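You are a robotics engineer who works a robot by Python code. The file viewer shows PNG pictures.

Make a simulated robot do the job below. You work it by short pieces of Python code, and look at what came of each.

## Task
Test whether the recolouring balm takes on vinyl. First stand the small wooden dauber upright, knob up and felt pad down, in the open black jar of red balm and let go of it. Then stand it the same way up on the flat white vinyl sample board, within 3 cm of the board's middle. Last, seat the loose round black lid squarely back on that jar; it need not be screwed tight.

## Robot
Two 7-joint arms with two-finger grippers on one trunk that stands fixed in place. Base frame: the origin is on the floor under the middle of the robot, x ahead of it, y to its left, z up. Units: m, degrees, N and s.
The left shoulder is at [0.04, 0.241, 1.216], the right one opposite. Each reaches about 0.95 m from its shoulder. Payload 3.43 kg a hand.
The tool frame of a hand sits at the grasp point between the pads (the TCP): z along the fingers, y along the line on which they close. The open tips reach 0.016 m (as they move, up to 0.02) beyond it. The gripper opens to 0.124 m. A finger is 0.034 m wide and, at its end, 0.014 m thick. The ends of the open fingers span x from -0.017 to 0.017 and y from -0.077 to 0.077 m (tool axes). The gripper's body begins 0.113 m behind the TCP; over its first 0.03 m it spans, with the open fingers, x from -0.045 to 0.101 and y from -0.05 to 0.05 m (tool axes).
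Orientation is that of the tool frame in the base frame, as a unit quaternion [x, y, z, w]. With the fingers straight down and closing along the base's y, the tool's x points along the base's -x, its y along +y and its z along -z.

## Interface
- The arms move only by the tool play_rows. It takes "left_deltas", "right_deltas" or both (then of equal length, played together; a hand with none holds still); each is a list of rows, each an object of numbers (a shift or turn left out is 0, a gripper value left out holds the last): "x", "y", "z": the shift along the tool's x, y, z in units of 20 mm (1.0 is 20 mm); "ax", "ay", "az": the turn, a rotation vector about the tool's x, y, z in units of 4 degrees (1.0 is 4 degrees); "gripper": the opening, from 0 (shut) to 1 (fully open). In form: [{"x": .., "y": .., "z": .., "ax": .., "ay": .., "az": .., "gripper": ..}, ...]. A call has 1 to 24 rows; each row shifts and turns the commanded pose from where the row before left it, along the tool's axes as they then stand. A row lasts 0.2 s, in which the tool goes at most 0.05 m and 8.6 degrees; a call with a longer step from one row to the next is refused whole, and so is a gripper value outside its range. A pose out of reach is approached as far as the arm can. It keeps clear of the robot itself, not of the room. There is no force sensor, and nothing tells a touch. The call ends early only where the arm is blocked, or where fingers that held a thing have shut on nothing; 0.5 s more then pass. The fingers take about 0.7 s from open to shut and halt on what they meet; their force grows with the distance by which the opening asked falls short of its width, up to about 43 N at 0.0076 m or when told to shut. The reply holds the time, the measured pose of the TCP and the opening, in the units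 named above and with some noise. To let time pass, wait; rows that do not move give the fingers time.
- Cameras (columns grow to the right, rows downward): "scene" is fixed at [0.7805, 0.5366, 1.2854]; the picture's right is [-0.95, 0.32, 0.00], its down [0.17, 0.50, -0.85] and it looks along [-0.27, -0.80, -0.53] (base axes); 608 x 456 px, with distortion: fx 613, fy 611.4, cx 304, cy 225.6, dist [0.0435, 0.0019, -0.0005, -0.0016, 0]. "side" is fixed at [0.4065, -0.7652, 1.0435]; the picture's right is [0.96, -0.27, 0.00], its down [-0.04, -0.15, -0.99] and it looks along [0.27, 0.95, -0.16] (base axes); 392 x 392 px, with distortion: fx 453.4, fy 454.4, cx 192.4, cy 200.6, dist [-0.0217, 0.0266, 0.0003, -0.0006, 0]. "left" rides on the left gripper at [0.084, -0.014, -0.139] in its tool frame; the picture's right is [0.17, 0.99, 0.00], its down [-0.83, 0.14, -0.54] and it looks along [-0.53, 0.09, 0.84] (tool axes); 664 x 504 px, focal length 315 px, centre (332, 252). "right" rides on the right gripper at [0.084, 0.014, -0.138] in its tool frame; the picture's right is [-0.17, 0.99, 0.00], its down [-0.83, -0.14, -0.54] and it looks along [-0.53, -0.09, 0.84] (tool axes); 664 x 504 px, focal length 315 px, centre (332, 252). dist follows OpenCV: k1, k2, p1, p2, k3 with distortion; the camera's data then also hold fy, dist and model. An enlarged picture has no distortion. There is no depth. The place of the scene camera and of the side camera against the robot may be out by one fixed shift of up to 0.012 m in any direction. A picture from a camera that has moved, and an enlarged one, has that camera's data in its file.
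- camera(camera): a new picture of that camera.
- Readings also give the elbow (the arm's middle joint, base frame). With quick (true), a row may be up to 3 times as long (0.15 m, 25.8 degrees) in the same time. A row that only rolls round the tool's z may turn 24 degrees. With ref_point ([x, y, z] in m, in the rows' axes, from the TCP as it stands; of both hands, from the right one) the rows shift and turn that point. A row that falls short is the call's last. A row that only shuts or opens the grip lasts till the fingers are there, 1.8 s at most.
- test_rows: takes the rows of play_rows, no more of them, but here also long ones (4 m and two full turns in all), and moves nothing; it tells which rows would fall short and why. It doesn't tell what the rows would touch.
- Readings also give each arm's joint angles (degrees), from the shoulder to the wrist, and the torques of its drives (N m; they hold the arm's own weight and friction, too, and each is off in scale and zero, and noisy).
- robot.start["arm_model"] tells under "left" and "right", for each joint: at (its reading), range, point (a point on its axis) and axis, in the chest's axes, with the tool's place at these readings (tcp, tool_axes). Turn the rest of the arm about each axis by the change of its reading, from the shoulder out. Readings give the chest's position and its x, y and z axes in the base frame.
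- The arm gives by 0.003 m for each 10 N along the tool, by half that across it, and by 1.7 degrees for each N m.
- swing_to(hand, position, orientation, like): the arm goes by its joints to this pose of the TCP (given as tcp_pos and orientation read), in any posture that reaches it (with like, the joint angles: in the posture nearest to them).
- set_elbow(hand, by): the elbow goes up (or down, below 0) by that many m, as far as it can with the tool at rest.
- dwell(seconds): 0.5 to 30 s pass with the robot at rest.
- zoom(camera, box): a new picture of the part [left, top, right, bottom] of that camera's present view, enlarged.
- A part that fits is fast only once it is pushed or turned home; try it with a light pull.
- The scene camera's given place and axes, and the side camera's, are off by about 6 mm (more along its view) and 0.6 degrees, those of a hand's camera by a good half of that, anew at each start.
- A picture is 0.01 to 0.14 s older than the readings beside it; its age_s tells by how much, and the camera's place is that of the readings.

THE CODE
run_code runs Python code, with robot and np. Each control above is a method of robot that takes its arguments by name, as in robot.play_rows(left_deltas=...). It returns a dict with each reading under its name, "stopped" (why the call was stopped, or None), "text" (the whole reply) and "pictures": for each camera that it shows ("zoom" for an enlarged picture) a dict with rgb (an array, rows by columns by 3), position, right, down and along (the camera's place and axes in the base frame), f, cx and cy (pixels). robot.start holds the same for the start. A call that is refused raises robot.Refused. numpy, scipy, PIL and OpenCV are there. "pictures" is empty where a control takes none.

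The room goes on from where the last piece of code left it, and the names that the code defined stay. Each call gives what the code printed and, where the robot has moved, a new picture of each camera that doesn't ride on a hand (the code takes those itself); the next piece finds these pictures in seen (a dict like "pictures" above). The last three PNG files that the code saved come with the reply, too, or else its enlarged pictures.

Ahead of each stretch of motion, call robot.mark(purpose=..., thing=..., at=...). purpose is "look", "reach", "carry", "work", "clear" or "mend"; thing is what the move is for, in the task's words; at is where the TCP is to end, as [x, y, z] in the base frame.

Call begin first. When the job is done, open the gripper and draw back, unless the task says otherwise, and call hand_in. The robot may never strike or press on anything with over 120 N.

Request:
begin()

```text
The code runs in /workdir/runs/start0.
t: 0.0
left_tcp_pos: [0.4735, 0.1261, 1.0263]
left_orientation: [0.065, 0.998, 0.0, 0.0]
left_opening: 0.124
left_joint angles: [100.6, 36.7, -93.9, 109.9, -116.1, 108.7, -149.5]
left_joint torques: [20.25, -2.12, 11.82, -2.63, 0.01, -0.29, -0.08]
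left_elbow: [0.3475, 0.435, 1.2698]
right_tcp_pos: [0.454, -0.2793, 0.982]
right_orientation: [0.066, 0.998, 0.0, 0.001]
right_opening: 0.124
right_joint angles: [74.3, 58.5, -68.9, 117.8, 130.2, -125.2, 108.9]
right_joint torques: [17.04, 3.36, 8.74, 0.72, 0.16, 0.04, -0.05]
right_elbow: [0.249, -0.5399, 1.1678]
chest position: [0.0004, -0.0002, 1.2165]
chest axes: [[1.0, 0.0, 0.0], [0.0, 1.0, 0.0], [0.0, 0.0, 1.0]]
at 0 s; pictures: scene, side
```

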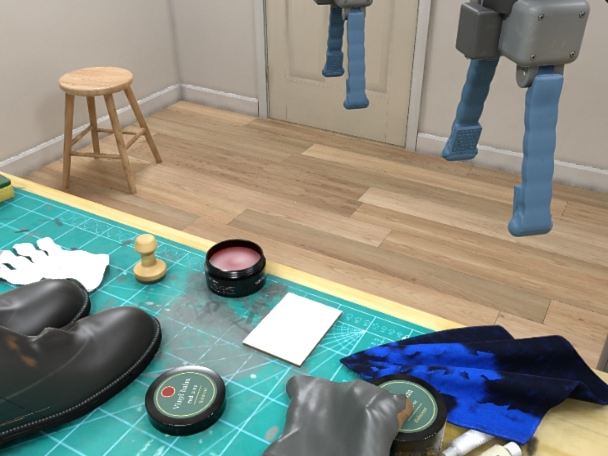

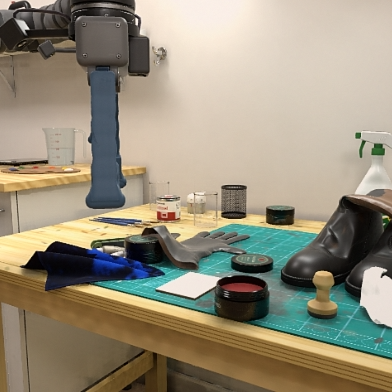

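```python
from PIL import Image
import cv2
print(robot.start.keys())
for k,v in robot.start['pictures'].items():
    print(k,{a:b for a,b in v.items() if a!='rgb'})
print(robot.start['arm_model'])
def save(p,name,scale=1):
    im=Image.fromarray(np.asarray(p['rgb'] if isinstance(p,dict) else p).astype(np.uint8))
    if scale!=1: im=im.resize((int(im.width*scale),int(im.height*scale)),Image.LANCZOS)
    im.save(name)
L0=robot.camera(camera='left')['pictures']['left']
R0=robot.camera(camera='right')['pictures']['right']
save(L0,'L0.png',1.5);save(R0,'R0.png',1.5)
print({a:b for a,b in R0.items() if a!='rgb'})
S0=robot.start['pictures']['scene'];D0=robot.start['pictures']['side']
save(S0,'S0.png',2)
```

```text
dict_keys(['stopped', 'text', 't', 'left_tcp_pos', 'left_orientation', 'left_opening', 'left_joint angles', 'left_joint torques', 'left_elbow', 'right_tcp_pos', 'right_orientation', 'right_opening', 'right_joint angles', 'right_joint torques', 'right_elbow', 'chest position', 'chest axes', 'pictures', 'arm_model'])
scene {'position': array([0.7805, 0.5366, 1.2854]), 'right': array([-0.9468,  0.3217,  0.    ]), 'down': array([ 0.1701,  0.5007, -0.8487]), 'along': array([-0.273 , -0.8036, -0.5288]), 'f': 613.0, 'cx': 304.0, 'cy': 225.6, 'fy': 611.4, 'dist': array([ 0.0435,  0.0019, -0.0005, -0.0016,  0.    ]), 'model': 'radial', 'age_s': 0.032}
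right {'position': array([ 0.3718, -0.253 ,  1.1192]), 'right': array([2.931e-01, 9.561e-01, 4.000e-04]), 'down': array([ 0.8049, -0.2469,  0.5396]), 'along': array([ 0.5159, -0.1578, -0.842 ]), 'f': 314.8, 'cx': 332.0, 'cy': 252.0, 'age_s': 0.046}
left {'position': array([0.3894, 0.1236, 1.1657]), 'right': array([-0.0349,  0.9993,  0.001 ]), 'down': array([0.8416, 0.0289, 0.5394]), 'along': array([ 0.539 ,  0.0197, -0.8421]), 'f': 314.8, 'cx': 332.0, 'cy': 252.0, 'age_s': 0.039}
side {'position': array([ 0.4065, -0.7652,  1.0435]), 'right': array([ 0.9621, -0.2725,  0.    ]), 'down': array([-0.0432, -0.1523, -0.9874]), 'along': array([ 0.2691,  0.95  , -0.1583]), 'f': 453.4, 'cx': 192.4, 'cy': 200.6, 'fy': 454.4, 'dist': array([-0.0217,  0.0266,  0.0003, -0.0006,  0.    ]), 'model': 'radial', 'age_s': 0.032}
{'left': {'at': [100.57, 36.73, -93.92, 109.92, -116.08, 108.66, -149.47], 'range': [[-66.0, 170.0], [-23.0, 147.0], [-147.0, 147.0], [2.0, 144.0], [-164.0, 164.0], [-164.0, 164.0], [-172.0, 172.0]], 'point': [[0.04, 0.1683, 0.0], [0.04, 0.2412, 0.0], [0.1266, 0.307, 0.0162], [0.3473, 0.4353, 0.0552], [0.4082, 0.3426, 0.0589], [0.4748, 0.1264, 0.0565], [0.4748, 0.1264, 0.0015]], 'axis': [[0.0, -1.0, 0.0], [-0.1835, 0.0, 0.983], [-0.7879, -0.598, -0.1471], [0.1429, 0.0547, -0.9882], [-0.2946, 0.9556, 0.0103], [0.5331, 0.6824, 0.5002], [0.0001, 0.0, 1.0]], 'slides': [False, False, False, False, False, False, False], 'tcp': [0.4748, 0.1264, -0.1885], 'tool_axes': [[-0.9915, 0.1299, 0.0001], [0.1299, 0.9915, 0.0], [-0.0001, 0.0, -1.0]]}, 'right': {'at': [74.31, 58.46, -68.88, 117.77, 130.24, -125.18, 108.93], 'range': [[-66.0, 170.0], [-23.0, 147.0], [-147.0, 147.0], [2.0, 144.0], [-164.0, 164.0], [-164.0, 164.0], [-172.0, 172.0]], 'point': [[0.04, -0.1684, 0.0], [0.04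, -0.2413, 0.0], [0.0953, -0.3349, -0.0155], [0.2514, -0.5382, -0.0477], [0.3342, -0.4664, -0.0302], [0.4538, -0.2789, 0.0111], [0.4539, -0.2788, -0.0439]], 'axis': [[0.0, -1.0, 0.0], [-0.2705, 0.0, -0.9627], [0.5036, -0.8523, -0.1415], [-0.0434, -0.1885, 0.9811], [0.5288, 0.8288, 0.1827], [0.8491, 0.1718, -0.4995], [0.0006, 0.0007, -1.0]], 'slides': [False, False, False, False, False, False, False], 'tcp': [0.454, -0.2787, -0.2339], 'tool_axes': [[-0.9914, 0.1307, -0.0005], [0.1307, 0.9914, 0.0007], [0.0006, 0.0007, -1.0]]}}
{'position': array([ 0.3718, -0.253 ,  1.1192]), 'right': array([2.931e-01, 9.561e-01, 4.000e-04]), 'down': array([ 0.8049, -0.2469,  0.5396]), 'along': array([ 0.5159, -0.1578, -0.842 ]), 'f': 314.8, 'cx': 332.0, 'cy': 252.0, 'age_s': 0.046}
at 0 s; pictures: L0.png, R0.png, S0.png
```

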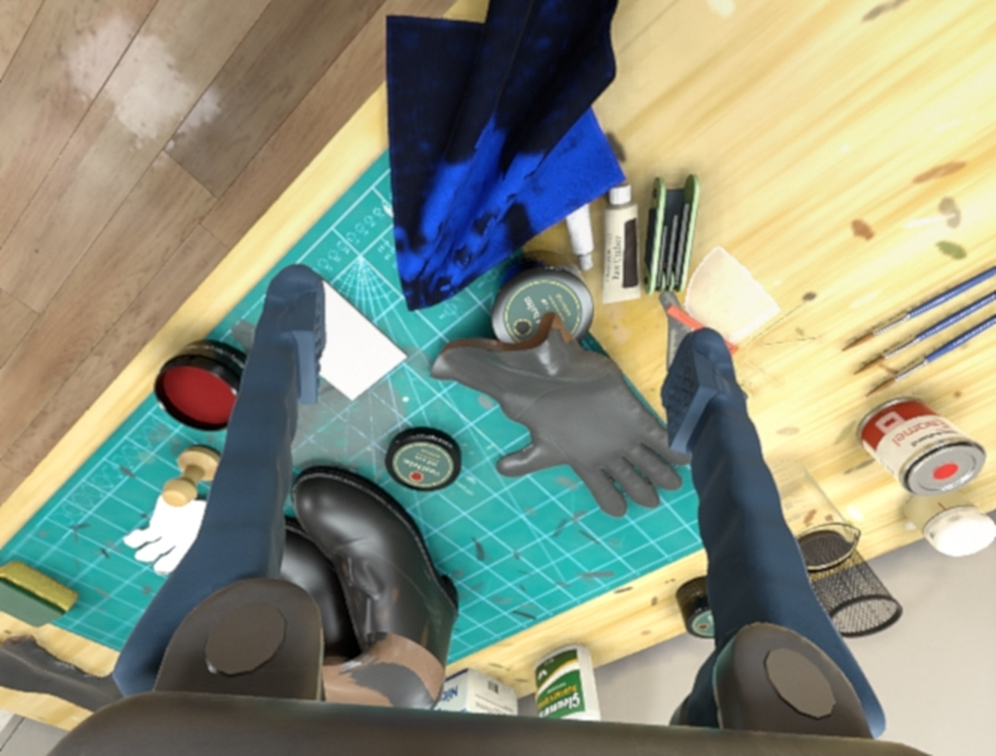

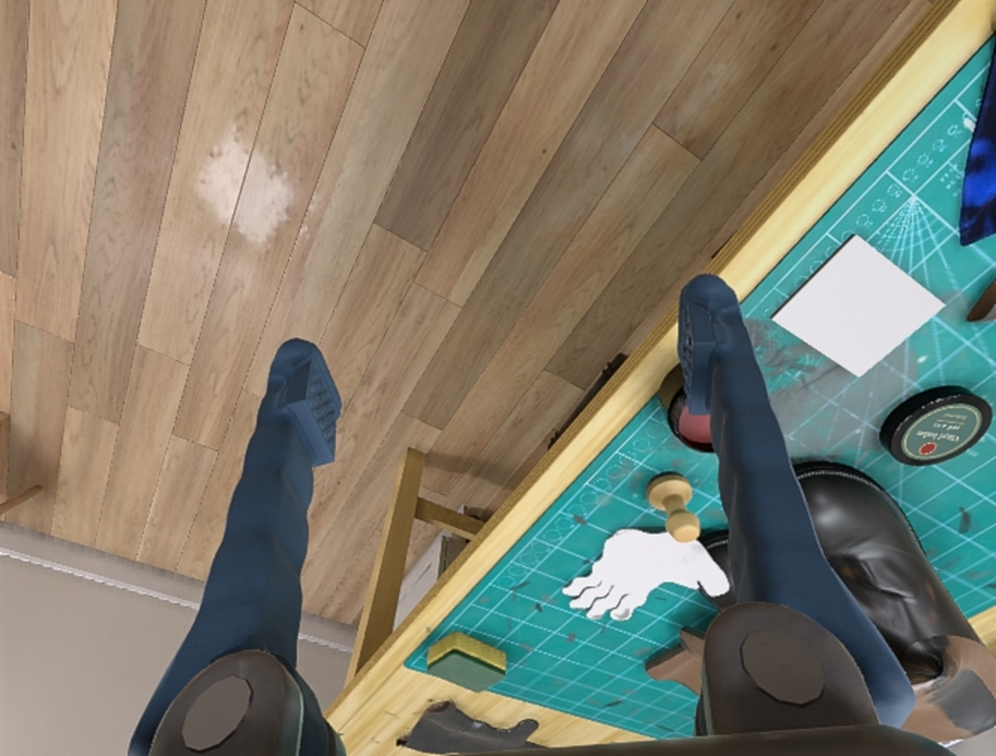

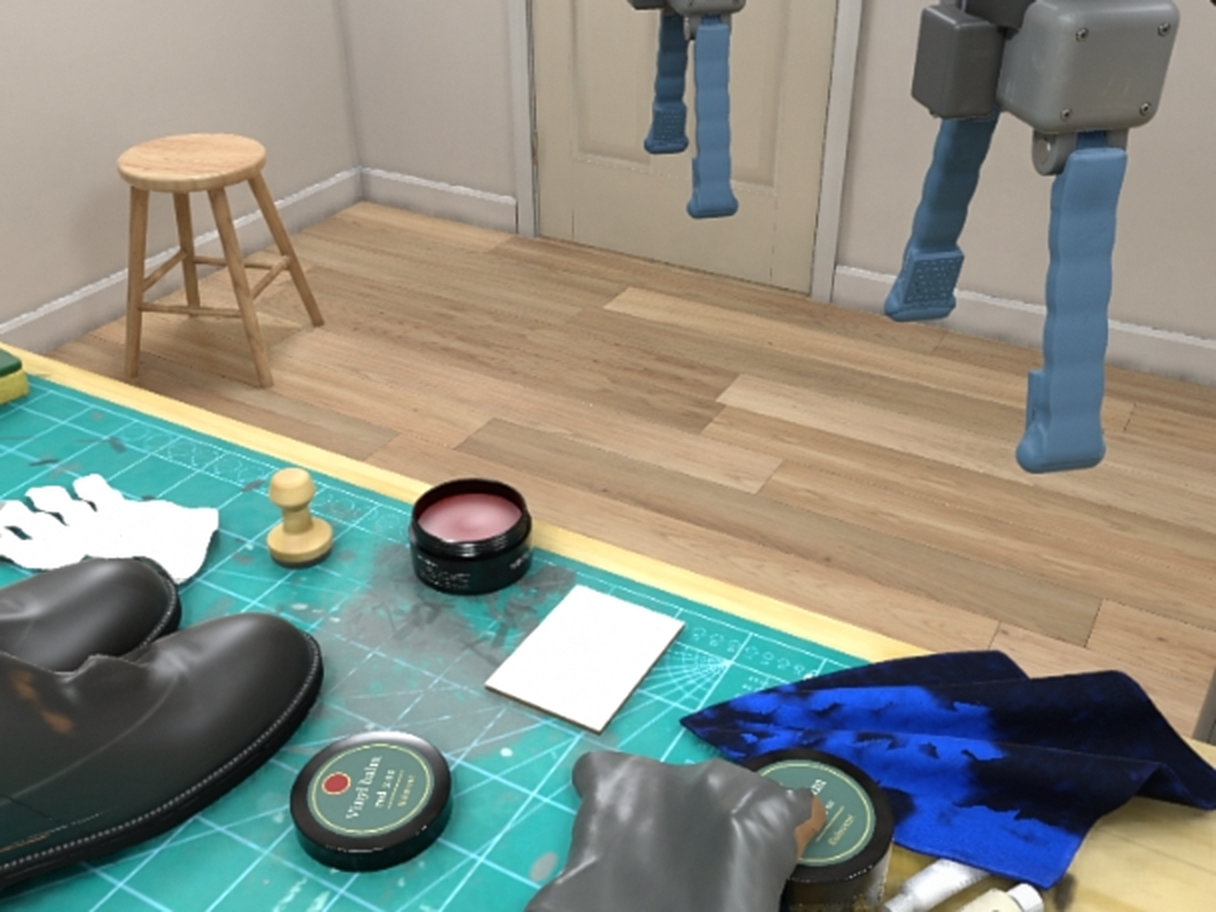

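```python
def ray(p,u,v):
    fy=p.get('fy',p['f'])
    if 'dist' in p and p.get('dist') is not None:
        K=np.array([[p['f'],0,p['cx']],[0,fy,p['cy']],[0,0,1]])
        x,y=cv2.undistortPoints(np.array([[[u,v]]],float),K,np.array(p['dist'],float))[0,0]
    else:
        x=(u-p['cx'])/p['f'];y=(v-p['cy'])/fy
    d=np.array(p['along'])+x*np.array(p['right'])+y*np.array(p['down'])
    return np.array(p['position'],float),d/np.linalg.norm(d)
def proj(p,X):
    X=np.atleast_2d(X)-np.array(p['position'])
    x=X@np.array(p['right']);y=X@np.array(p['down']);z=X@np.array(p['along'])
    x=x/z;y=y/z
    if 'dist' in p and p.get('dist') is not None:
        k1,k2,p1,p2,k3=p['dist'];r2=x*x+y*y;g=1+k1*r2+k2*r2**2+k3*r2**3
        x,y=x*g+2*p1*x*y+p2*(r2+2*x*x),y*g+p1*(r2+2*y*y)+2*p2*x*y
    return np.stack([p['cx']+p['f']*x,p['cy']+p.get('fy',p['f'])*y],1)
def tri(obs):
    A=np.zeros((3,3));b=np.zeros(3);rs=[]
    for p,u,v in obs:
        o,d=ray(p,u,v);M=np.eye(3)-np.outer(d,d);A+=M;b+=M@o;rs.append((o,M))
    X=np.linalg.solve(A,b)
    return X,[round(float(np.linalg.norm(M@(X-o)))*1000,1) for o,M in rs]
def onz(p,u,v,z):
    o,d=ray(p,u,v);return o+d*(z-o[2])/d[2]
def zoom(c,box,name=None):
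    z=robot.zoom(camera=c,box=box)['pictures']['zoom']
    if name: save(z,name)
    return z
Z1=zoom('scene',[120,210,280,330],'Z1.png')
print({a:b for a,b in Z1.items() if a!='rgb'},Z1['rgb'].shape)
Z2=zoom('scene',[130,345,250,445],'Z2.png')
Z3=zoom('side',[200,230,350,340],'Z3.png')
print({a:b for a,b in Z3.items() if a!='rgb'},Z3['rgb'].shape)
```

```text
{'position': array([0.7805, 0.5366, 1.2854]), 'right': array([-0.9468,  0.3217,  0.    ]), 'down': array([ 0.1701,  0.5007, -0.8487]), 'along': array([-0.273 , -0.8036, -0.5288]), 'f': 2318.4, 'cx': 695.3, 'cy': 58.9, 'age_s': 0.032} (454, 608, 3)
{'position': array([ 0.4065, -0.7652,  1.0435]), 'right': array([ 0.9621, -0.2725,  0.    ]), 'down': array([-0.0432, -0.1523, -0.9874]), 'along': array([ 0.2691,  0.95  , -0.1583]), 'f': 1180.0, 'cx': -19.9, 'cy': -24.0, 'age_s': 0.032} (392, 392, 3)
at 0 s; pictures: Z1.png, Z2.png, Z3.png
```

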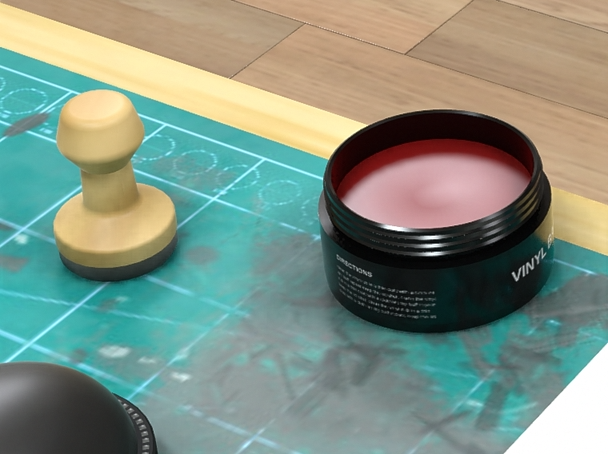

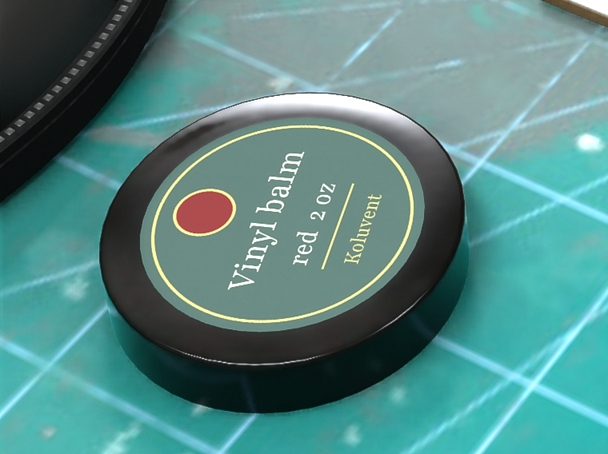

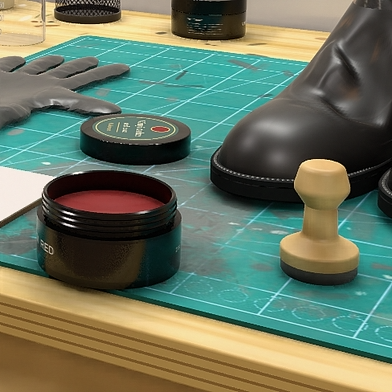

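```python
Z4=zoom('scene',[230,280,350,375],'Z4.png')
Z5=zoom('right',[490,140,664,320],'Z5.png')
Z6=zoom('left',[90,170,320,350],'Z6.png')
for z in (Z4,Z5,Z6): print({a:b for a,b in z.items() if a!='rgb'},z['rgb'].shape)
```

```text
{'position': array([0.7805, 0.5366, 1.2854]), 'right': array([-0.9468,  0.3217,  0.    ]), 'down': array([ 0.1701,  0.5007, -0.8487]), 'along': array([-0.273 , -0.8036, -0.5288]), 'f': 2932.9, 'cx': 370.5, 'cy': -260.9, 'age_s': 0.032} (454, 608, 3)
{'position': array([ 0.3718, -0.253 ,  1.1192]), 'right': array([2.931e-01, 9.561e-01, 4.000e-04]), 'down': array([ 0.8049, -0.2469,  0.5396]), 'along': array([ 0.5159, -0.1578, -0.842 ]), 'f': 881.4, 'cx': -265.6, 'cy': 313.6, 'age_s': 0.046} (504, 664, 3)
{'position': array([0.3894, 0.1236, 1.1657]), 'right': array([-0.0349,  0.9993,  0.001 ]), 'down': array([0.8416, 0.0289, 0.5394]), 'along': array([ 0.539 ,  0.0197, -0.8421]), 'f': 881.4, 'cx': 687.6, 'cy': 229.6, 'age_s': 0.039} (504, 664, 3)
at 0 s; pictures: Z4.png, Z5.png, Z6.png
```

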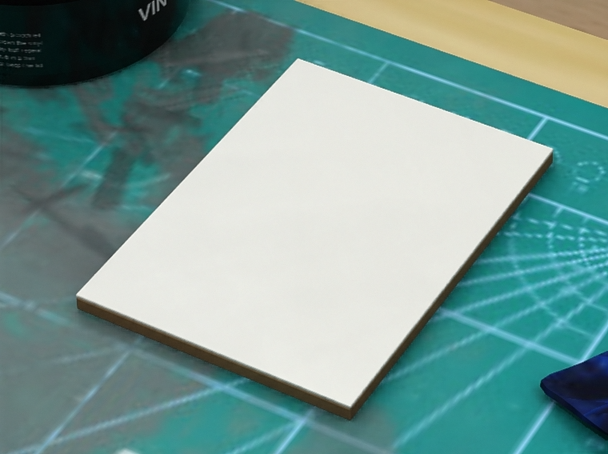

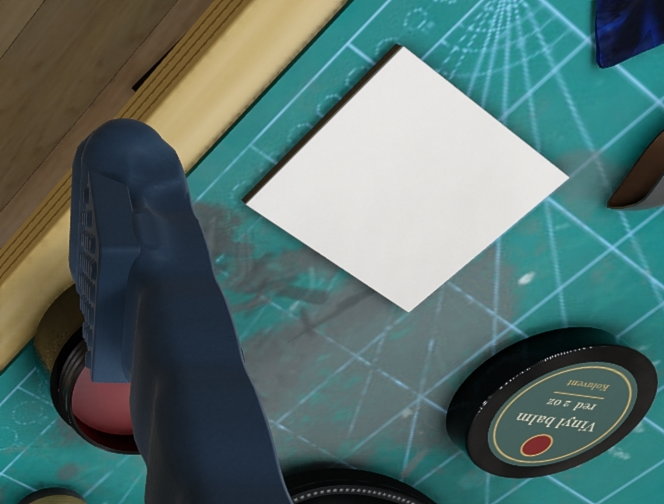

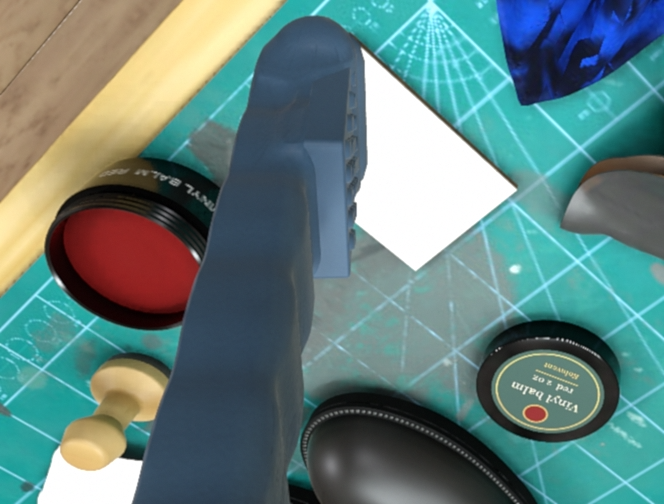

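```python
Z7=zoom('side',[150,245,230,325]);save(Z7,'Z7.png',2)
Z8=zoom('side',[205,250,280,325]);save(Z8,'Z8.png',2)
Z9=zoom('side',[290,260,355,325]);save(Z9,'Z9.png',2)
for z in (Z7,Z8,Z9): print({a:b for a,b in z.items() if a!='rgb'},z['rgb'].shape)
```

```text
{'position': array([ 0.4065, -0.7652,  1.0435]), 'right': array([ 0.9621, -0.2725,  0.    ]), 'down': array([-0.0432, -0.1523, -0.9874]), 'along': array([ 0.2691,  0.95  , -0.1583]), 'f': 2217.3, 'cx': 207.5, 'cy': -216.6, 'age_s': 0.032} (392, 392, 3)
{'position': array([ 0.4065, -0.7652,  1.0435]), 'right': array([ 0.9621, -0.2725,  0.    ]), 'down': array([-0.0432, -0.1523, -0.9874]), 'along': array([ 0.2691,  0.95  , -0.1583]), 'f': 2361.4, 'cx': -65.7, 'cy': -256.5, 'age_s': 0.032} (392, 392, 3)
{'position': array([ 0.4065, -0.7652,  1.0435]), 'right': array([ 0.9621, -0.2725,  0.    ]), 'down': array([-0.0432, -0.1523, -0.9874]), 'along': array([ 0.2691,  0.95  , -0.1583]), 'f': 2714.1, 'cx': -585.1, 'cy': -354.7, 'age_s': 0.032} (392, 392, 3)
at 0 s; pictures: Z7.png, Z8.png, Z9.png
```

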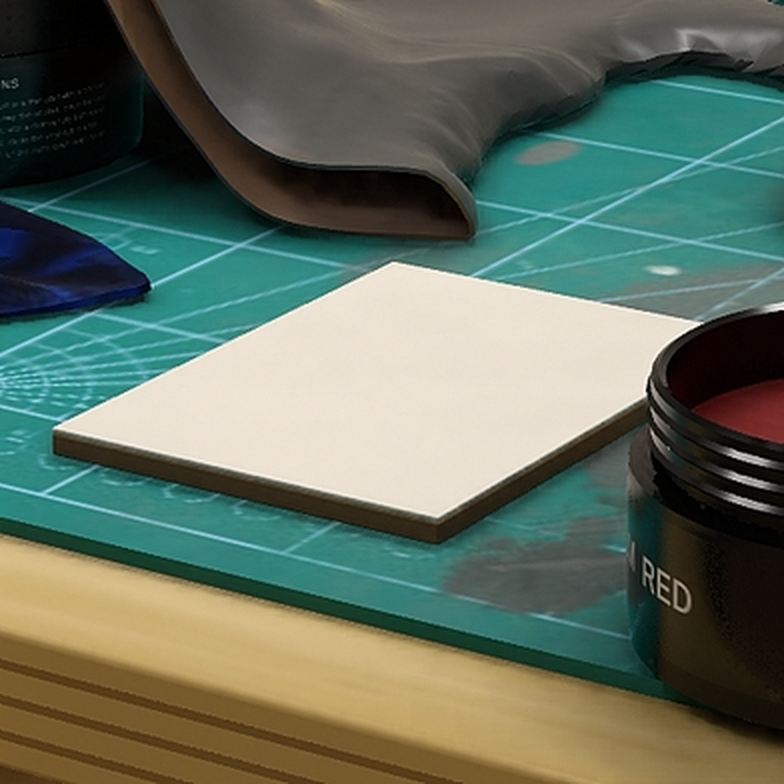

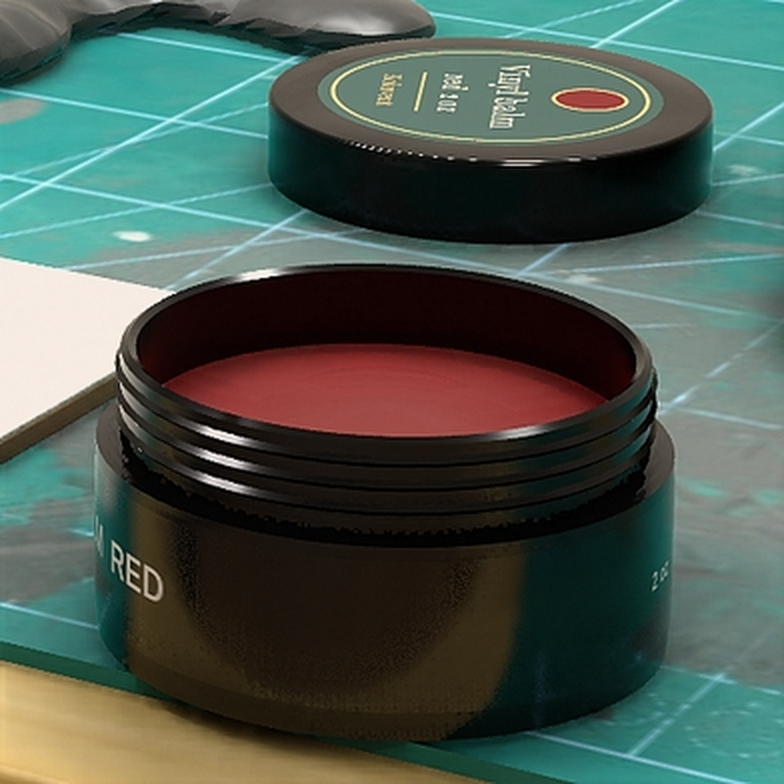

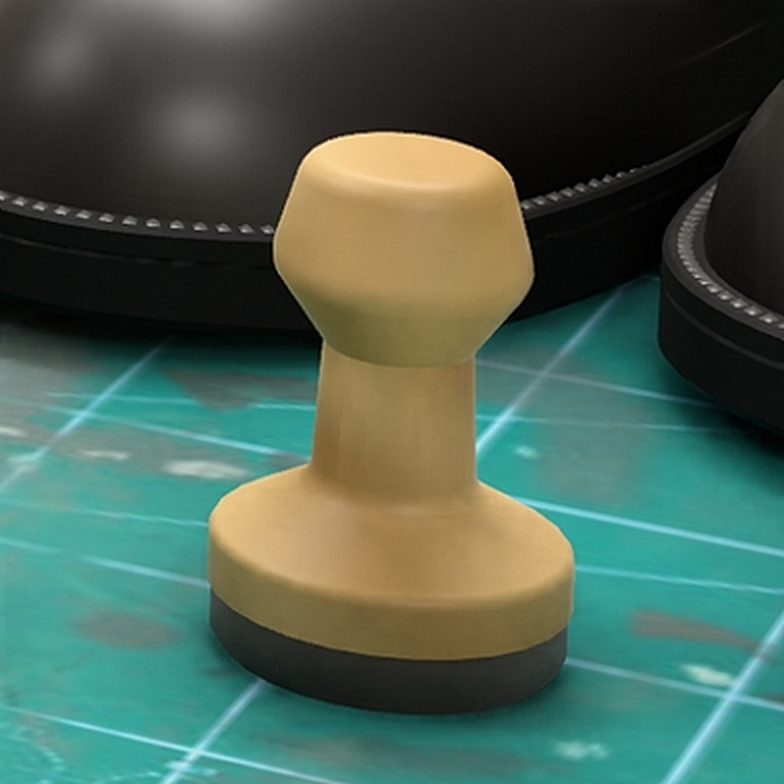

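```python
pts={
'A':[('scene',Z4,298,58.5),('right',Z5,247.5,204),('side',Z7,438/2,518/2)],
'B':[('scene',Z4,553,150),('right',Z5,401.5,45.5),('side',Z7,53/2,430/2)],
'C':[('scene',Z4,351,407),('right',Z5,569.5,178),('left',Z6,517,188.5),('side',Z7,394/2,262/2)],
'D':[('scene',Z4,76.5,296),('right',Z5,409,312),('left',Z6,416,270.5)],
'dot':[('scene',Z2,204.5,212.5),('right',Z5,537,445.5),('left',Z6,535,413.5),('side',Z8,590/2,99.5/2)],
'spot':[('scene',Z2,590,142),('right',Z5,527,279),('left',Z6,516,269),('side',Z7,330,135)],
'knob':[('scene',Z1,100,107),('side',Z9,202,81)],
}
for k,o in pts.items():
    print(k,tri([x[1:] for x in o]))
Z10=zoom('scene',[305,0,385,120],'Z10.png')
Z11=zoom('scene',[430,100,570,245],'Z11.png')
Z12=zoom('side',[70,140,150,220]);save(Z12,'Z12.png',2)
```

```text
A (array([ 0.59551628, -0.08970873,  0.77211419]), [5.9, 0.7, 6.1])
B (array([ 0.54232595, -0.03061082,  0.77133735]), [6.3, 0.6, 6.0])
C (array([0.6234306 , 0.04292548, 0.77068516]), [5.4, 0.7, 3.0, 7.4])
D (array([ 0.67359751, -0.01549994,  0.77202124]), [1.8, 2.5, 0.9])
dot (array([0.77255523, 0.04489085, 0.78160443]), [4.4, 1.7, 2.8, 7.6])
spot (array([0.67731099, 0.0375572 , 0.76599442]), [4.9, 0.6, 2.5, 6.8])
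knob (array([ 0.76269189, -0.1995528 ,  0.82984747]), [5.3, 5.3])
at 0 s; pictures: Z10.png, Z11.png, Z12.png
```

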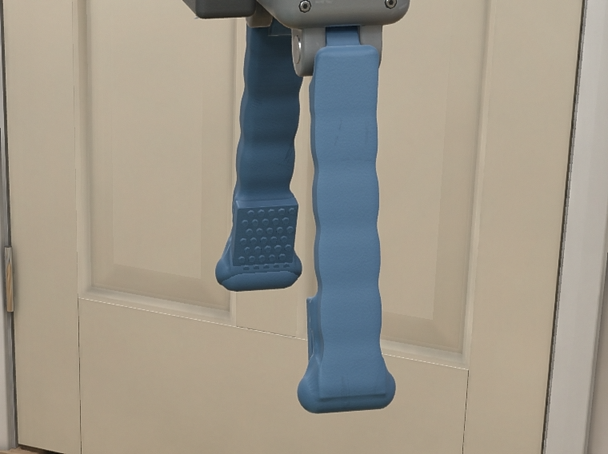

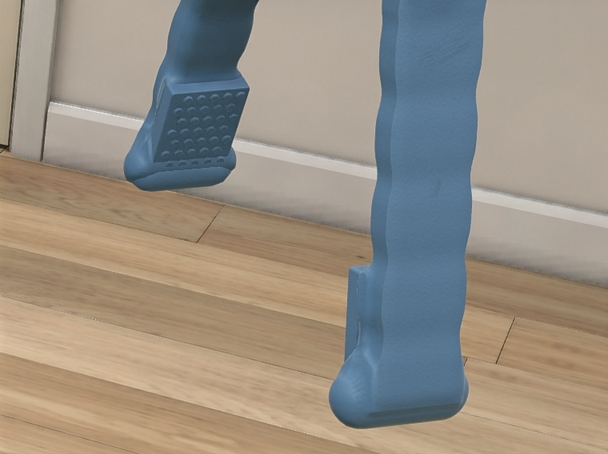

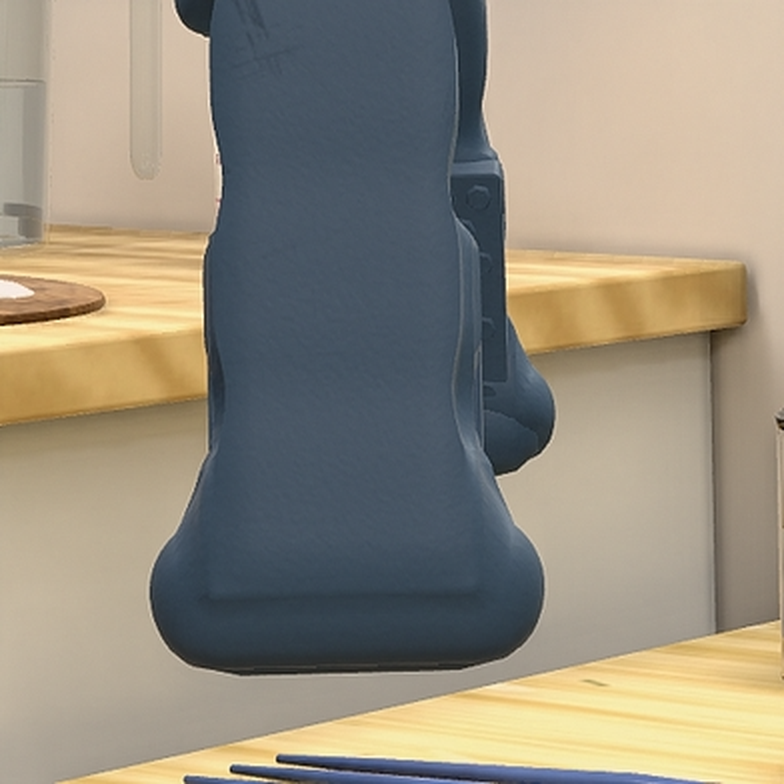

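```python
from scipy.spatial.transform import Rotation as Rot
from scipy.optimize import least_squares
st=robot.start
def pose(r,h): return np.array(r[h+'_tcp_pos'],float),Rot.from_quat(r[h+'_orientation']).as_matrix()
pL,RL=pose(st,'left');pR,RR=pose(st,'right')
print(st['right_tcp_pos'],st['right_orientation'])
def corr(p,c,name):
    # c: 6 params, shift (camera axes) and small turn (camera axes)
    q=dict(p);M=np.stack([p['right'],p['down'],p['along']],1).astype(float)
    U,_,Vt=np.linalg.svd(M);M=U@Vt
    q['position']=np.array(p['position'])+M@c[:3]
    M2=M@Rot.from_rotvec(c[3:]).as_matrix()
    q['right'],q['down'],q['along']=M2[:,0],M2[:,1],M2[:,2]
    return q
known=[('scene',Z10,346.5,392,pR+RR@[0,.07,.009]),('scene',Z10,259,271,pR+RR@[0,-.07,.009]),
('scene',Z11,399,396,pL+RL@[0,.07,.009]),('scene',Z11,180,163,pL+RL@[0,-.07,.009]),
('side',Z12,347/2,592/2,pR+RR@[0,-.07,.009])]
cams=['scene','side','left','right']
sig={'scene':[.007]*3+[np.radians(.45)]*3,'side':[.007]*3+[np.radians(.45)]*3,'left':[.0025]*3+[np.radians(.25)]*3,'right':[.0025]*3+[np.radians(.25)]*3}
def BA(pts,known,same=[['A','B','C','D']]):
    names=list(pts);X0=np.array([tri([x[1:] for x in pts[k]])[0] for k in names])
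    def res(v):
        C={c:v[6*i:6*i+6] for i,c in enumerate(cams)};X=dict(zip(names,v[24:].reshape(-1,3)));r=[]
        for c in cams: r+=list(C[c]/sig[c])
        for k in names:
            for c,p,u,w in pts[k]:
                q=corr(p,C[c],c);o,d=ray(q,u,w);e=X[k]-o;r+=list((e-d*(e@d))/(0.0004 if c in('scene','side') else 0.0006))
        for c,p,u,w,P in known:
            q=corr(p,C[c],c);o,d=ray(q,u,w);e=P-o;r+=list((e-d*(e@d))/0.0012)
        for g in same:
            zs=np.array([X[k][2] for k in g]);r+=list((zs-zs.mean())/0.0002)
        return np.array(r)
    s=least_squares(res,np.r_[np.zeros(24),X0.ravel()],x_scale=0.001)
    v=s.x;C={c:v[6*i:6*i+6] for i,c in enumerate(cams)};X=dict(zip(names,v[24:].reshape(-1,3)))
    sd=np.sqrt(np.diag(np.linalg.inv(s.jac.T@s.jac)))
    print('cost',s.cost,len(s.fun))
    for c in cams: print(c,np.round(C[c][:3]*1000,1),np.round(np.degrees(C[c][3:]),2))
    for i,k in enumerate(names): print(k,np.round(X[k],4),np.round(sd[24+3*i:27+3*i]*1000,1),tri([(corr(p,C[c],c),u,w) for c,p,u,w in pts[k]])[1])
    for c,p,u,w,P in known:
        o,d=ray(corr(p,C[c],c),u,w);e=P-o;print(c,np.round((e-d*(e@d))*1000,1))
    return C,X
C,X=BA(pts,known)
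for a,b in ['AB','BC','CD','DA','AC','BD']: print(a,b,np.linalg.norm(X[a]-X[b]))
Z13=zoom('right',[410,300,500,375],'Z13.png')
Z14=zoom('right',[150,200,270,330],'Z14.png')
Z15=zoom('right',[420,170,540,300],'Z15.png')
```

```text
[0.454, -0.2793, 0.982] [0.066, 0.998, 0.0, 0.001]
cost 8.888988228686319 112
scene [-5.7  4.5  1.2] [-0.15 -0.4  -0.09]
side [4.9 5.1 3.1] [ 0.01 -0.41  0.12]
left [0.3 3.3 1.9] [-0.17  0.1  -0.09]
right [-0.7  1.6  1.6] [-0.03 -0.16  0.05]
A [ 0.6013 -0.0893  0.766 ] [1.2 1.7 1.5] [0.2, 0.2, 0.2]
B [ 0.5475 -0.0303  0.7659] [1.2 1.6 1.5] [0.1, 0.4, 0.4]
C [0.6293 0.0438 0.7659] [1.4 1.7 1.5] [0.1, 0.3, 0.7, 0.5]
D [ 0.6832 -0.0155  0.7659] [1.5 1.8 1.5] [0.1, 0.1, 0.2]
dot [0.779  0.0468 0.7773] [1.9 1.9 1.7] [0.1, 0.1, 0.2, 0.1]
spot [0.6833 0.0388 0.7613] [1.6 1.8 1.6] [0.2, 0.3, 0.3, 0.5]
knob [ 0.7709 -0.1928  0.8246] [1.6 2.4 1.5] [0.1, 0.1]
scene [ 0.1 -0.1  0.2]
scene [ 0.1 -0.  -0. ]
scene [ 0.2 -0.3  0.1]
scene [ 0.2  0.3 -0.7]
side [ 1.1 -0.1  0.1]
A B 0.0798293555002966
B C 0.11039849894608975
C D 0.08011614553369646
D A 0.11028068792598152
A C 0.13607736926419464
B D 0.1364690976630844
at 0 s; pictures: Z13.png, Z14.png, Z15.png
```

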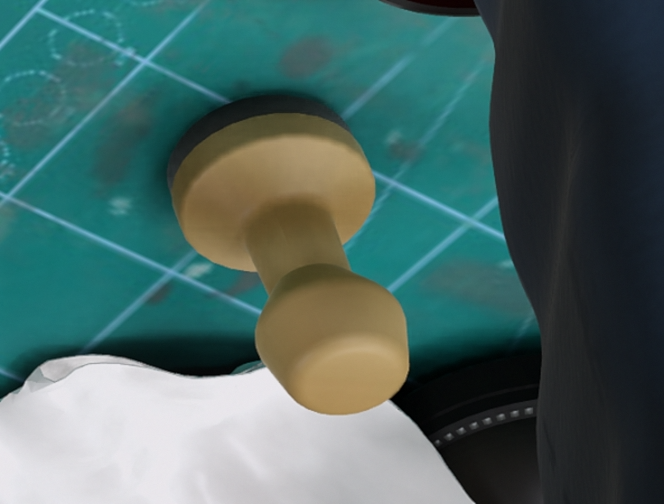

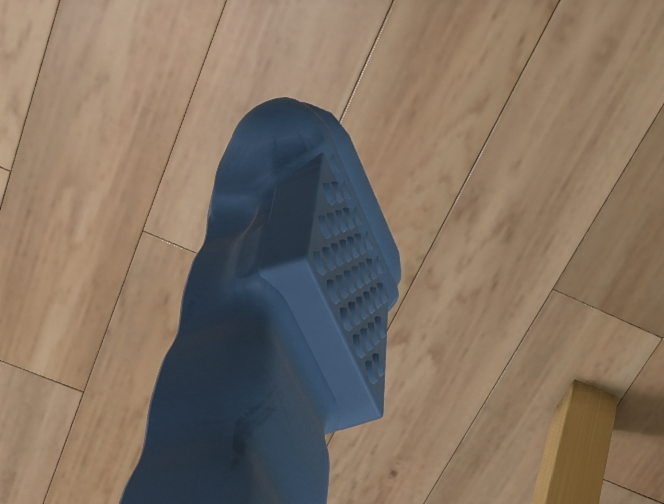

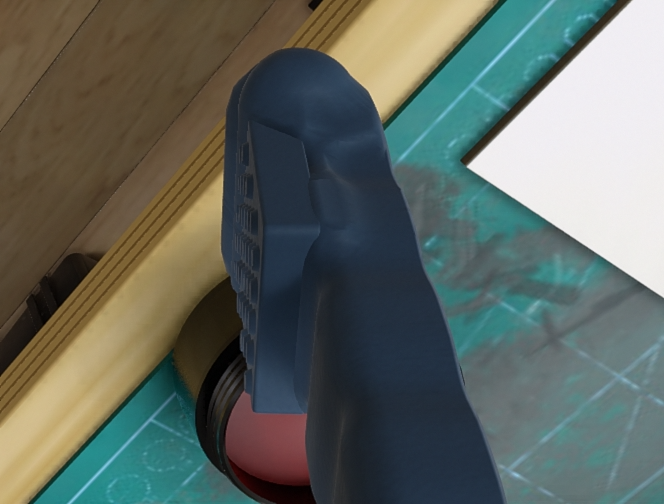

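```python
def cc(p,c): return corr(p,C[c],c)
def circ(c,r,n=180,R=np.eye(3)):
    t=np.linspace(0,2*np.pi,n);return np.array(c)+r*np.stack([np.cos(t),np.sin(t),0*t],1)@R.T
def fitcirc(obs,x0,fixz=None):
    def res(v):
        z=v[2] if fixz is None else fixz
        P=circ([v[0],v[1],z],v[3],720);r=[]
        for p,uv in obs:
            Q=proj(p,P)
            for a in uv:
                d=np.linalg.norm(Q-a,axis=1);i=min(max(d.argmin(),1),718);t=Q[i+1]-Q[i-1];t/=np.linalg.norm(t)
                e=np.array(a)-Q[i];r.append(t[0]*e[1]-t[1]*e[0])
        return np.array(r)
    s=least_squares(res,x0,x_scale=0.001,diff_step=None)
    return np.round(s.x,4),np.round(s.fun,1)
def overlay(p,curves,name,scale=2,marks=[]):
    im=cv2.resize(np.asarray(p['rgb']).astype(np.uint8),None,fx=scale,fy=scale,interpolation=cv2.INTER_CUBIC)
    cols=[(255,255,0),(255,0,255),(0,255,0),(255,128,0),(0,200,255),(255,255,255)]
    for i,P in enumerate(curves):
        Q=proj(p,P)*scale
        for q in Q: 
            if abs(q).max()<1e4: cv2.circle(im,(int(round(q[0])),int(round(q[1]))),1,cols[i%6],-1)
    for P in marks:
        q=proj(p,P)[0]*scale;cv2.drawMarker(im,(int(round(q[0])),int(round(q[1]))),(255,0,0),cv2.MARKER_CROSS,14,1)
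    Image.fromarray(im).save(name)
h=lambda L:[(a/2,b/2) for a,b in L]
print('knob',tri([(cc(Z1,'scene'),100,107),(cc(Z9,'side'),202,81),(cc(Z13,'right'),351,374)]))
print('rim',fitcirc([(cc(Z1,'scene'),[(324,180),(543,165),(440,109.5),(425,233)]),(cc(Z8,'side'),h([(119,352),(653,365),(385,264),(385,443)])),(cc(Z6,'left'),[(46,245),(150,329),(95,201)])],[.68,-.14,.80,.035]))
print('jarbase',fitcirc([(cc(Z1,'scene'),[(430,331),(350,308),(520,305),(328,280)]),(cc(Z8,'side'),h([(400,740),(600,705),(160,695),(660,660)]))],[.68,-.14,.761,.038]))
print('balm',fitcirc([(cc(Z1,'scene'),[(440,138.5),(360,162),(520,160),(338,193)]),(cc(Z8,'side'),h([(380,344),(165,383),(607,398),(270,351),(500,358)])),(cc(Z6,'left'),[(64,240),(150,313),(100,293)])],[.68,-.14,.79,.032]))
print('lidtop',fitcirc([(cc(Z2,'scene'),[(100,250),(466,200),(320,92.5),(250,364)]),(cc(Z8,'side'),h([(269,100),(712,105),(490,37),(520,165)]))],[.76,.05,.777,.038]))
print('lidring',fitcirc([(cc(Z2,'scene'),[(152.5,240),(413,205),(305,125.5),(260,322)]),(cc(Z8,'side'),h([(329,95),(651,101),(490,54),(490,143)])),(cc(Z6,'left'),[(494,385),(602,395),(548,351),(550,428)])],[.76,.05,.777,.028]))
print('lidbase',fitcirc([(cc(Z2,'scene'),[(260,412),(140,372),(420,344)]),(cc(Z8,'side'),h([(500,243),(300,208),(690,211)]))],[.76,.05,.761,.038]))
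print('daub felt top',fitcirc([(cc(Z1,'scene'),[(110,268),(58,248),(175,236)]),(cc(Z9,'side'),h([(420,659),(212,595),(568,628),(300,643)])),(cc(Z13,'right'),[(280,113),(200,141),(340,128),(171,185)])],[.77,-.19,.768,.02]))
print('daub felt base',fitcirc([(cc(Z1,'scene'),[(112,281),(62,260),(174,251)]),(cc(Z9,'side'),h([(420,713),(214,645),(562,680),(300,698)])),(cc(Z13,'right'),[(275,95),(200,121),(330,107),(169,160)])],[.77,-.19,.761,.02]))
```

```text
knob (array([ 0.77099136, -0.19253849,  0.82467516]), [0.2, 0.2, 0.2])
rim (array([ 0.66  , -0.1457,  0.804 ,  0.0391]), array([ 1.5, -0.3, -0.4, -0.1, -0.6, -0.9, -0.1, -0.6,  0.4, -0.6,  1.8]))
jarbase (array([ 0.6593, -0.1466,  0.7629,  0.0423]), array([ 0.6,  0.6, -2.3,  1.5,  0.3, -1.2,  1.9, -1.2]))
balm (array([ 0.6601, -0.1468,  0.7925,  0.0361]), array([-1.1, -0.2, -0.3, -1.4, -0.2,  0.6, -0. , -0.4, -0.4,  0.6,  2.1,
        1.6]))
lidtop (array([0.7613, 0.0548, 0.7767, 0.0425]), array([ 0.9,  1. , -1.6, -1.4,  0.1,  0.2,  0.7,  0.6]))
lidring (array([0.7614, 0.0548, 0.7769, 0.0306]), array([-0.6, -1.3, -0.3, -0.9,  0.6,  0.7, -0.2, -0.3,  1.6,  3.2,  1.4,
       -0.6]))
lidbase (array([0.7626, 0.055 , 0.7608, 0.0417]), array([ 0. ,  0.7, -1.2, -0.6,  2.8, -1.5]))
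daub felt top (array([ 0.7719, -0.1933,  0.7689,  0.0219]), array([ 0.9,  1.1,  0.6, -0.8,  4.2, -0.6,  1.8, -2.2, -1.2, -2.3,  0.2]))
daub felt base (array([ 0.7722, -0.1929,  0.7617,  0.021 ]), array([-1.3,  0. , -0.2,  0.5,  5. ,  0.5,  3.7, -3.3, -3.8, -0.5,  0.2]))
at 0 s; pictures: none, as the robot has not moved
```

```python
DA=np.array([0.7713,-0.1928]);JA=np.array([0.660,-0.146]);LI=np.array([0.7614,0.0548]);ZM=0.7613
BO=np.mean([X[k] for k in 'ABCD'],0);print('board',BO)
def prof(p,u,v,ax):
    o,d=ray(p,u,v);t=((ax-o[:2])@d[:2])/(d[:2]@d[:2]);P=o+t*d;return round(np.linalg.norm(P[:2]-ax)*1000,1),round(P[2],4)
q=cc(Z9,'side')
for a in [(300,165),(513,178),(273,250),(534,268),(322,338),(477,355),(312,455),(476,470),(208,535),(575,570)]: print(a,prof(q,a[0]/2,a[1]/2,DA))
overlay(cc(Z1,'scene'),[circ([*JA,.804],.0391),circ([*JA,.7925],.036),circ([*JA,ZM],.0423),circ([*DA,ZM],.021),circ([*DA,.8246],.012),circ([*DA,.812],.0155)],'o1.png')
overlay(cc(Z8,'side'),[circ([*JA,.804],.0391),circ([*JA,.7925],.036),circ([*JA,ZM],.0423),circ([*LI,ZM],.0425),circ([*LI,.7767],.0425),circ([*JA,.789],.0423)],'o2.png')
Z16=zoom('side',[262,170,392,330]);save(Z16,'Z16.png',2)
```

```text
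board [ 0.61530428 -0.0228152   0.76592014]
(300, 165) (np.float64(12.6), np.float64(0.8231))
(513, 178) (np.float64(12.7), np.float64(0.8238))
(273, 250) (np.float64(15.5), np.float64(0.8119))
(534, 268) (np.float64(15.7), np.float64(0.8126))
(322, 338) (np.float64(9.1), np.float64(0.8009))
(477, 355) (np.float64(9.4), np.float64(0.8006))
(312, 455) (np.float64(9.7), np.float64(0.7855))
(476, 470) (np.float64(10.0), np.float64(0.7857))
(208, 535) (np.float64(22.0), np.float64(0.7738))
(575, 570) (np.float64(22.2), np.float64(0.7743))
at 0 s; pictures: o1.png, o2.png, Z16.png
```

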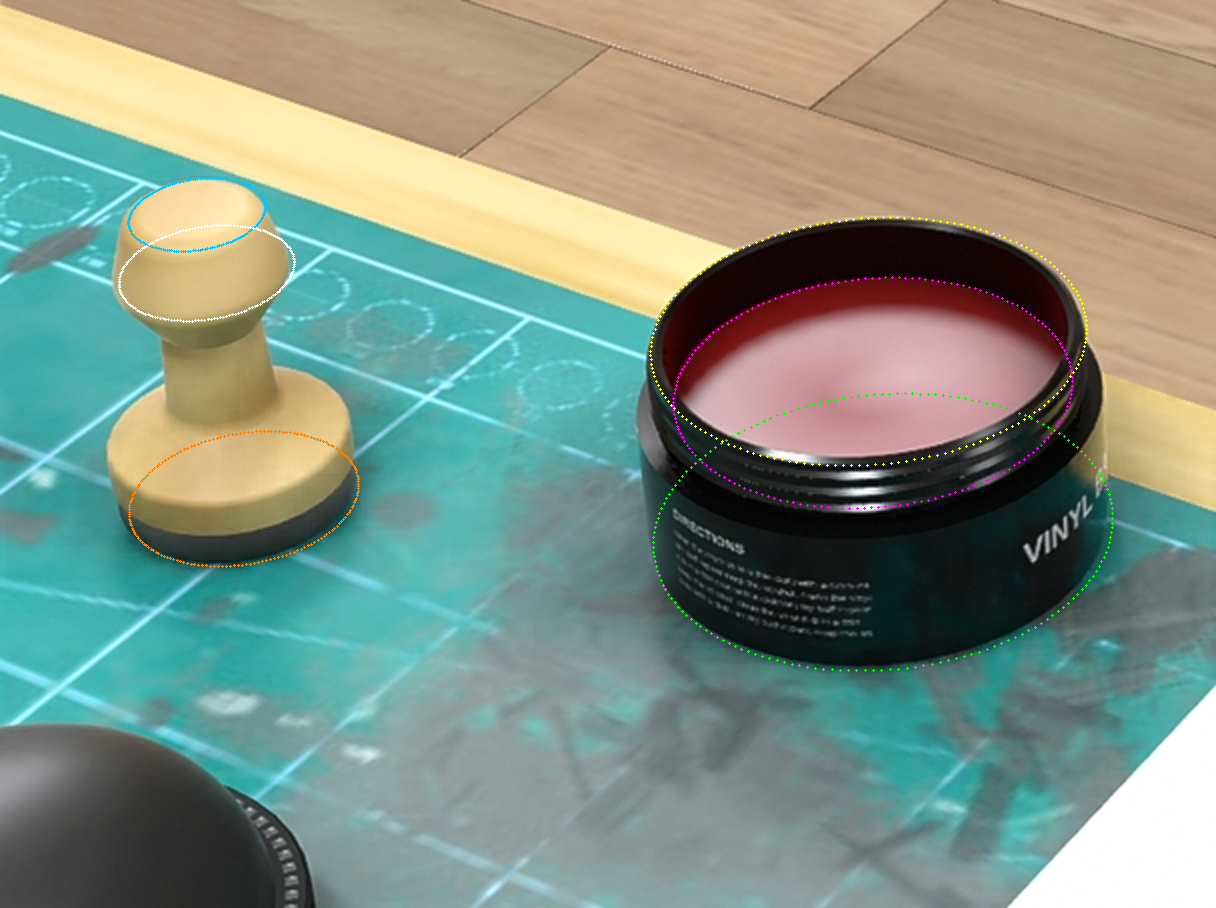

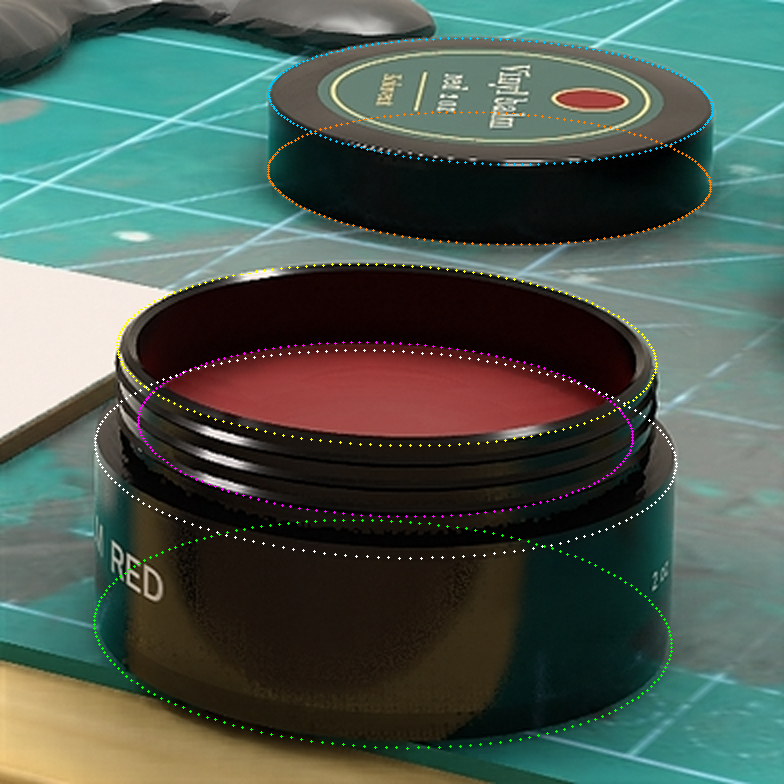

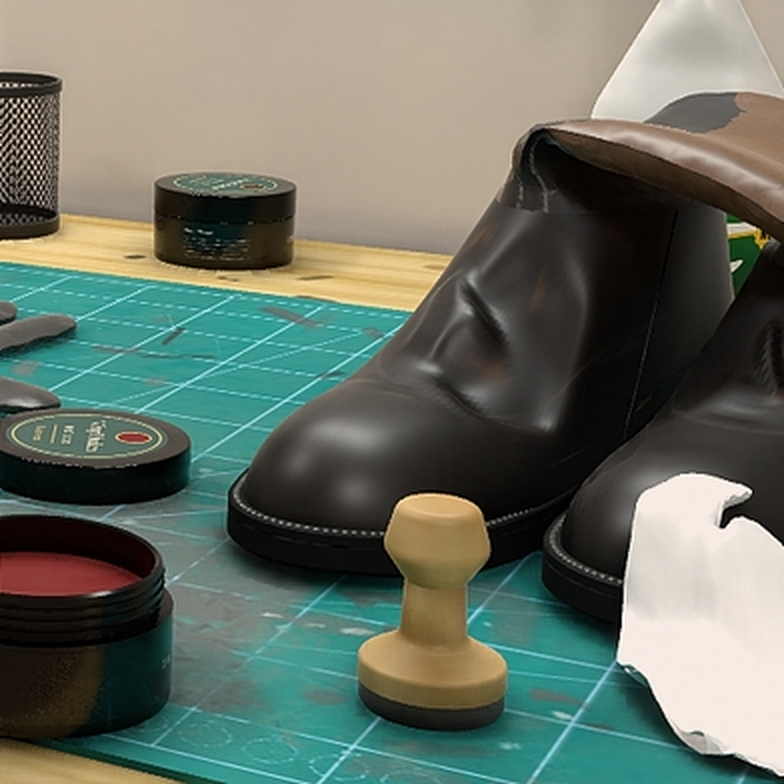

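```python
for n,a,b in [('x+ tip',(324,152),(291,263)),('x+ up',(307,258),(298,206)),('x- up',(383,417),(238,208)),('x- tip',(388,300),(232,266))]:
    P,e=tri([(cc(Z14,'right'),*a),(cc(Z10,'scene'),*b)]);print(n,np.round(RR.T@(P-pR)*1000,1),e)
def ortho(p,z,xr=(.5,1.0),yr=(-.35,.25),s=1400):
    ys=np.arange(yr[1],yr[0],-1/s);xs=np.arange(xr[1],xr[0],-1/s)
    Y,Xg=np.meshgrid(ys,xs);P=np.stack([Xg.ravel(),Y.ravel(),np.full(Y.size,z)],1)
    Q=proj(p,P).reshape(*Y.shape,2).astype(np.float32)
    im=cv2.remap(np.asarray(p['rgb']).astype(np.uint8),Q[...,0],Q[...,1],cv2.INTER_CUBIC)
    for x in np.arange(xr[0],xr[1],.05):
        for y in np.arange(yr[0],yr[1],.05):
            cv2.circle(im,(int((yr[1]-y)*s),int((xr[1]-x)*s)),2,(255,0,0),-1)
        cv2.putText(im,'%.2f'%x,(0,int((xr[1]-x)*s)),0,.45,(255,0,0),1)
    for y in np.arange(yr[0],yr[1],.05): cv2.putText(im,'%.2f'%y,(int((yr[1]-y)*s)-15,12),0,.45,(255,0,0),1)
    return im
save(ortho(cc(L0,'left'),ZM),'t1.png');save(ortho(cc(S0,'scene'),ZM),'t2.png');save(ortho(cc(R0,'right'),ZM),'t3.png')
```

```text
x+ tip [ 12.  -63.4   4.3] [0.1, 0.1]
x+ up [ 12.1 -56.3 -21.5] [0.2, 0.2]
x- up [-12.6 -56.  -22. ] [0.1, 0.1]
x- tip [-12.8 -63.4   4. ] [0.1, 0.1]
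at 0 s; pictures: t1.png, t2.png, t3.png
```

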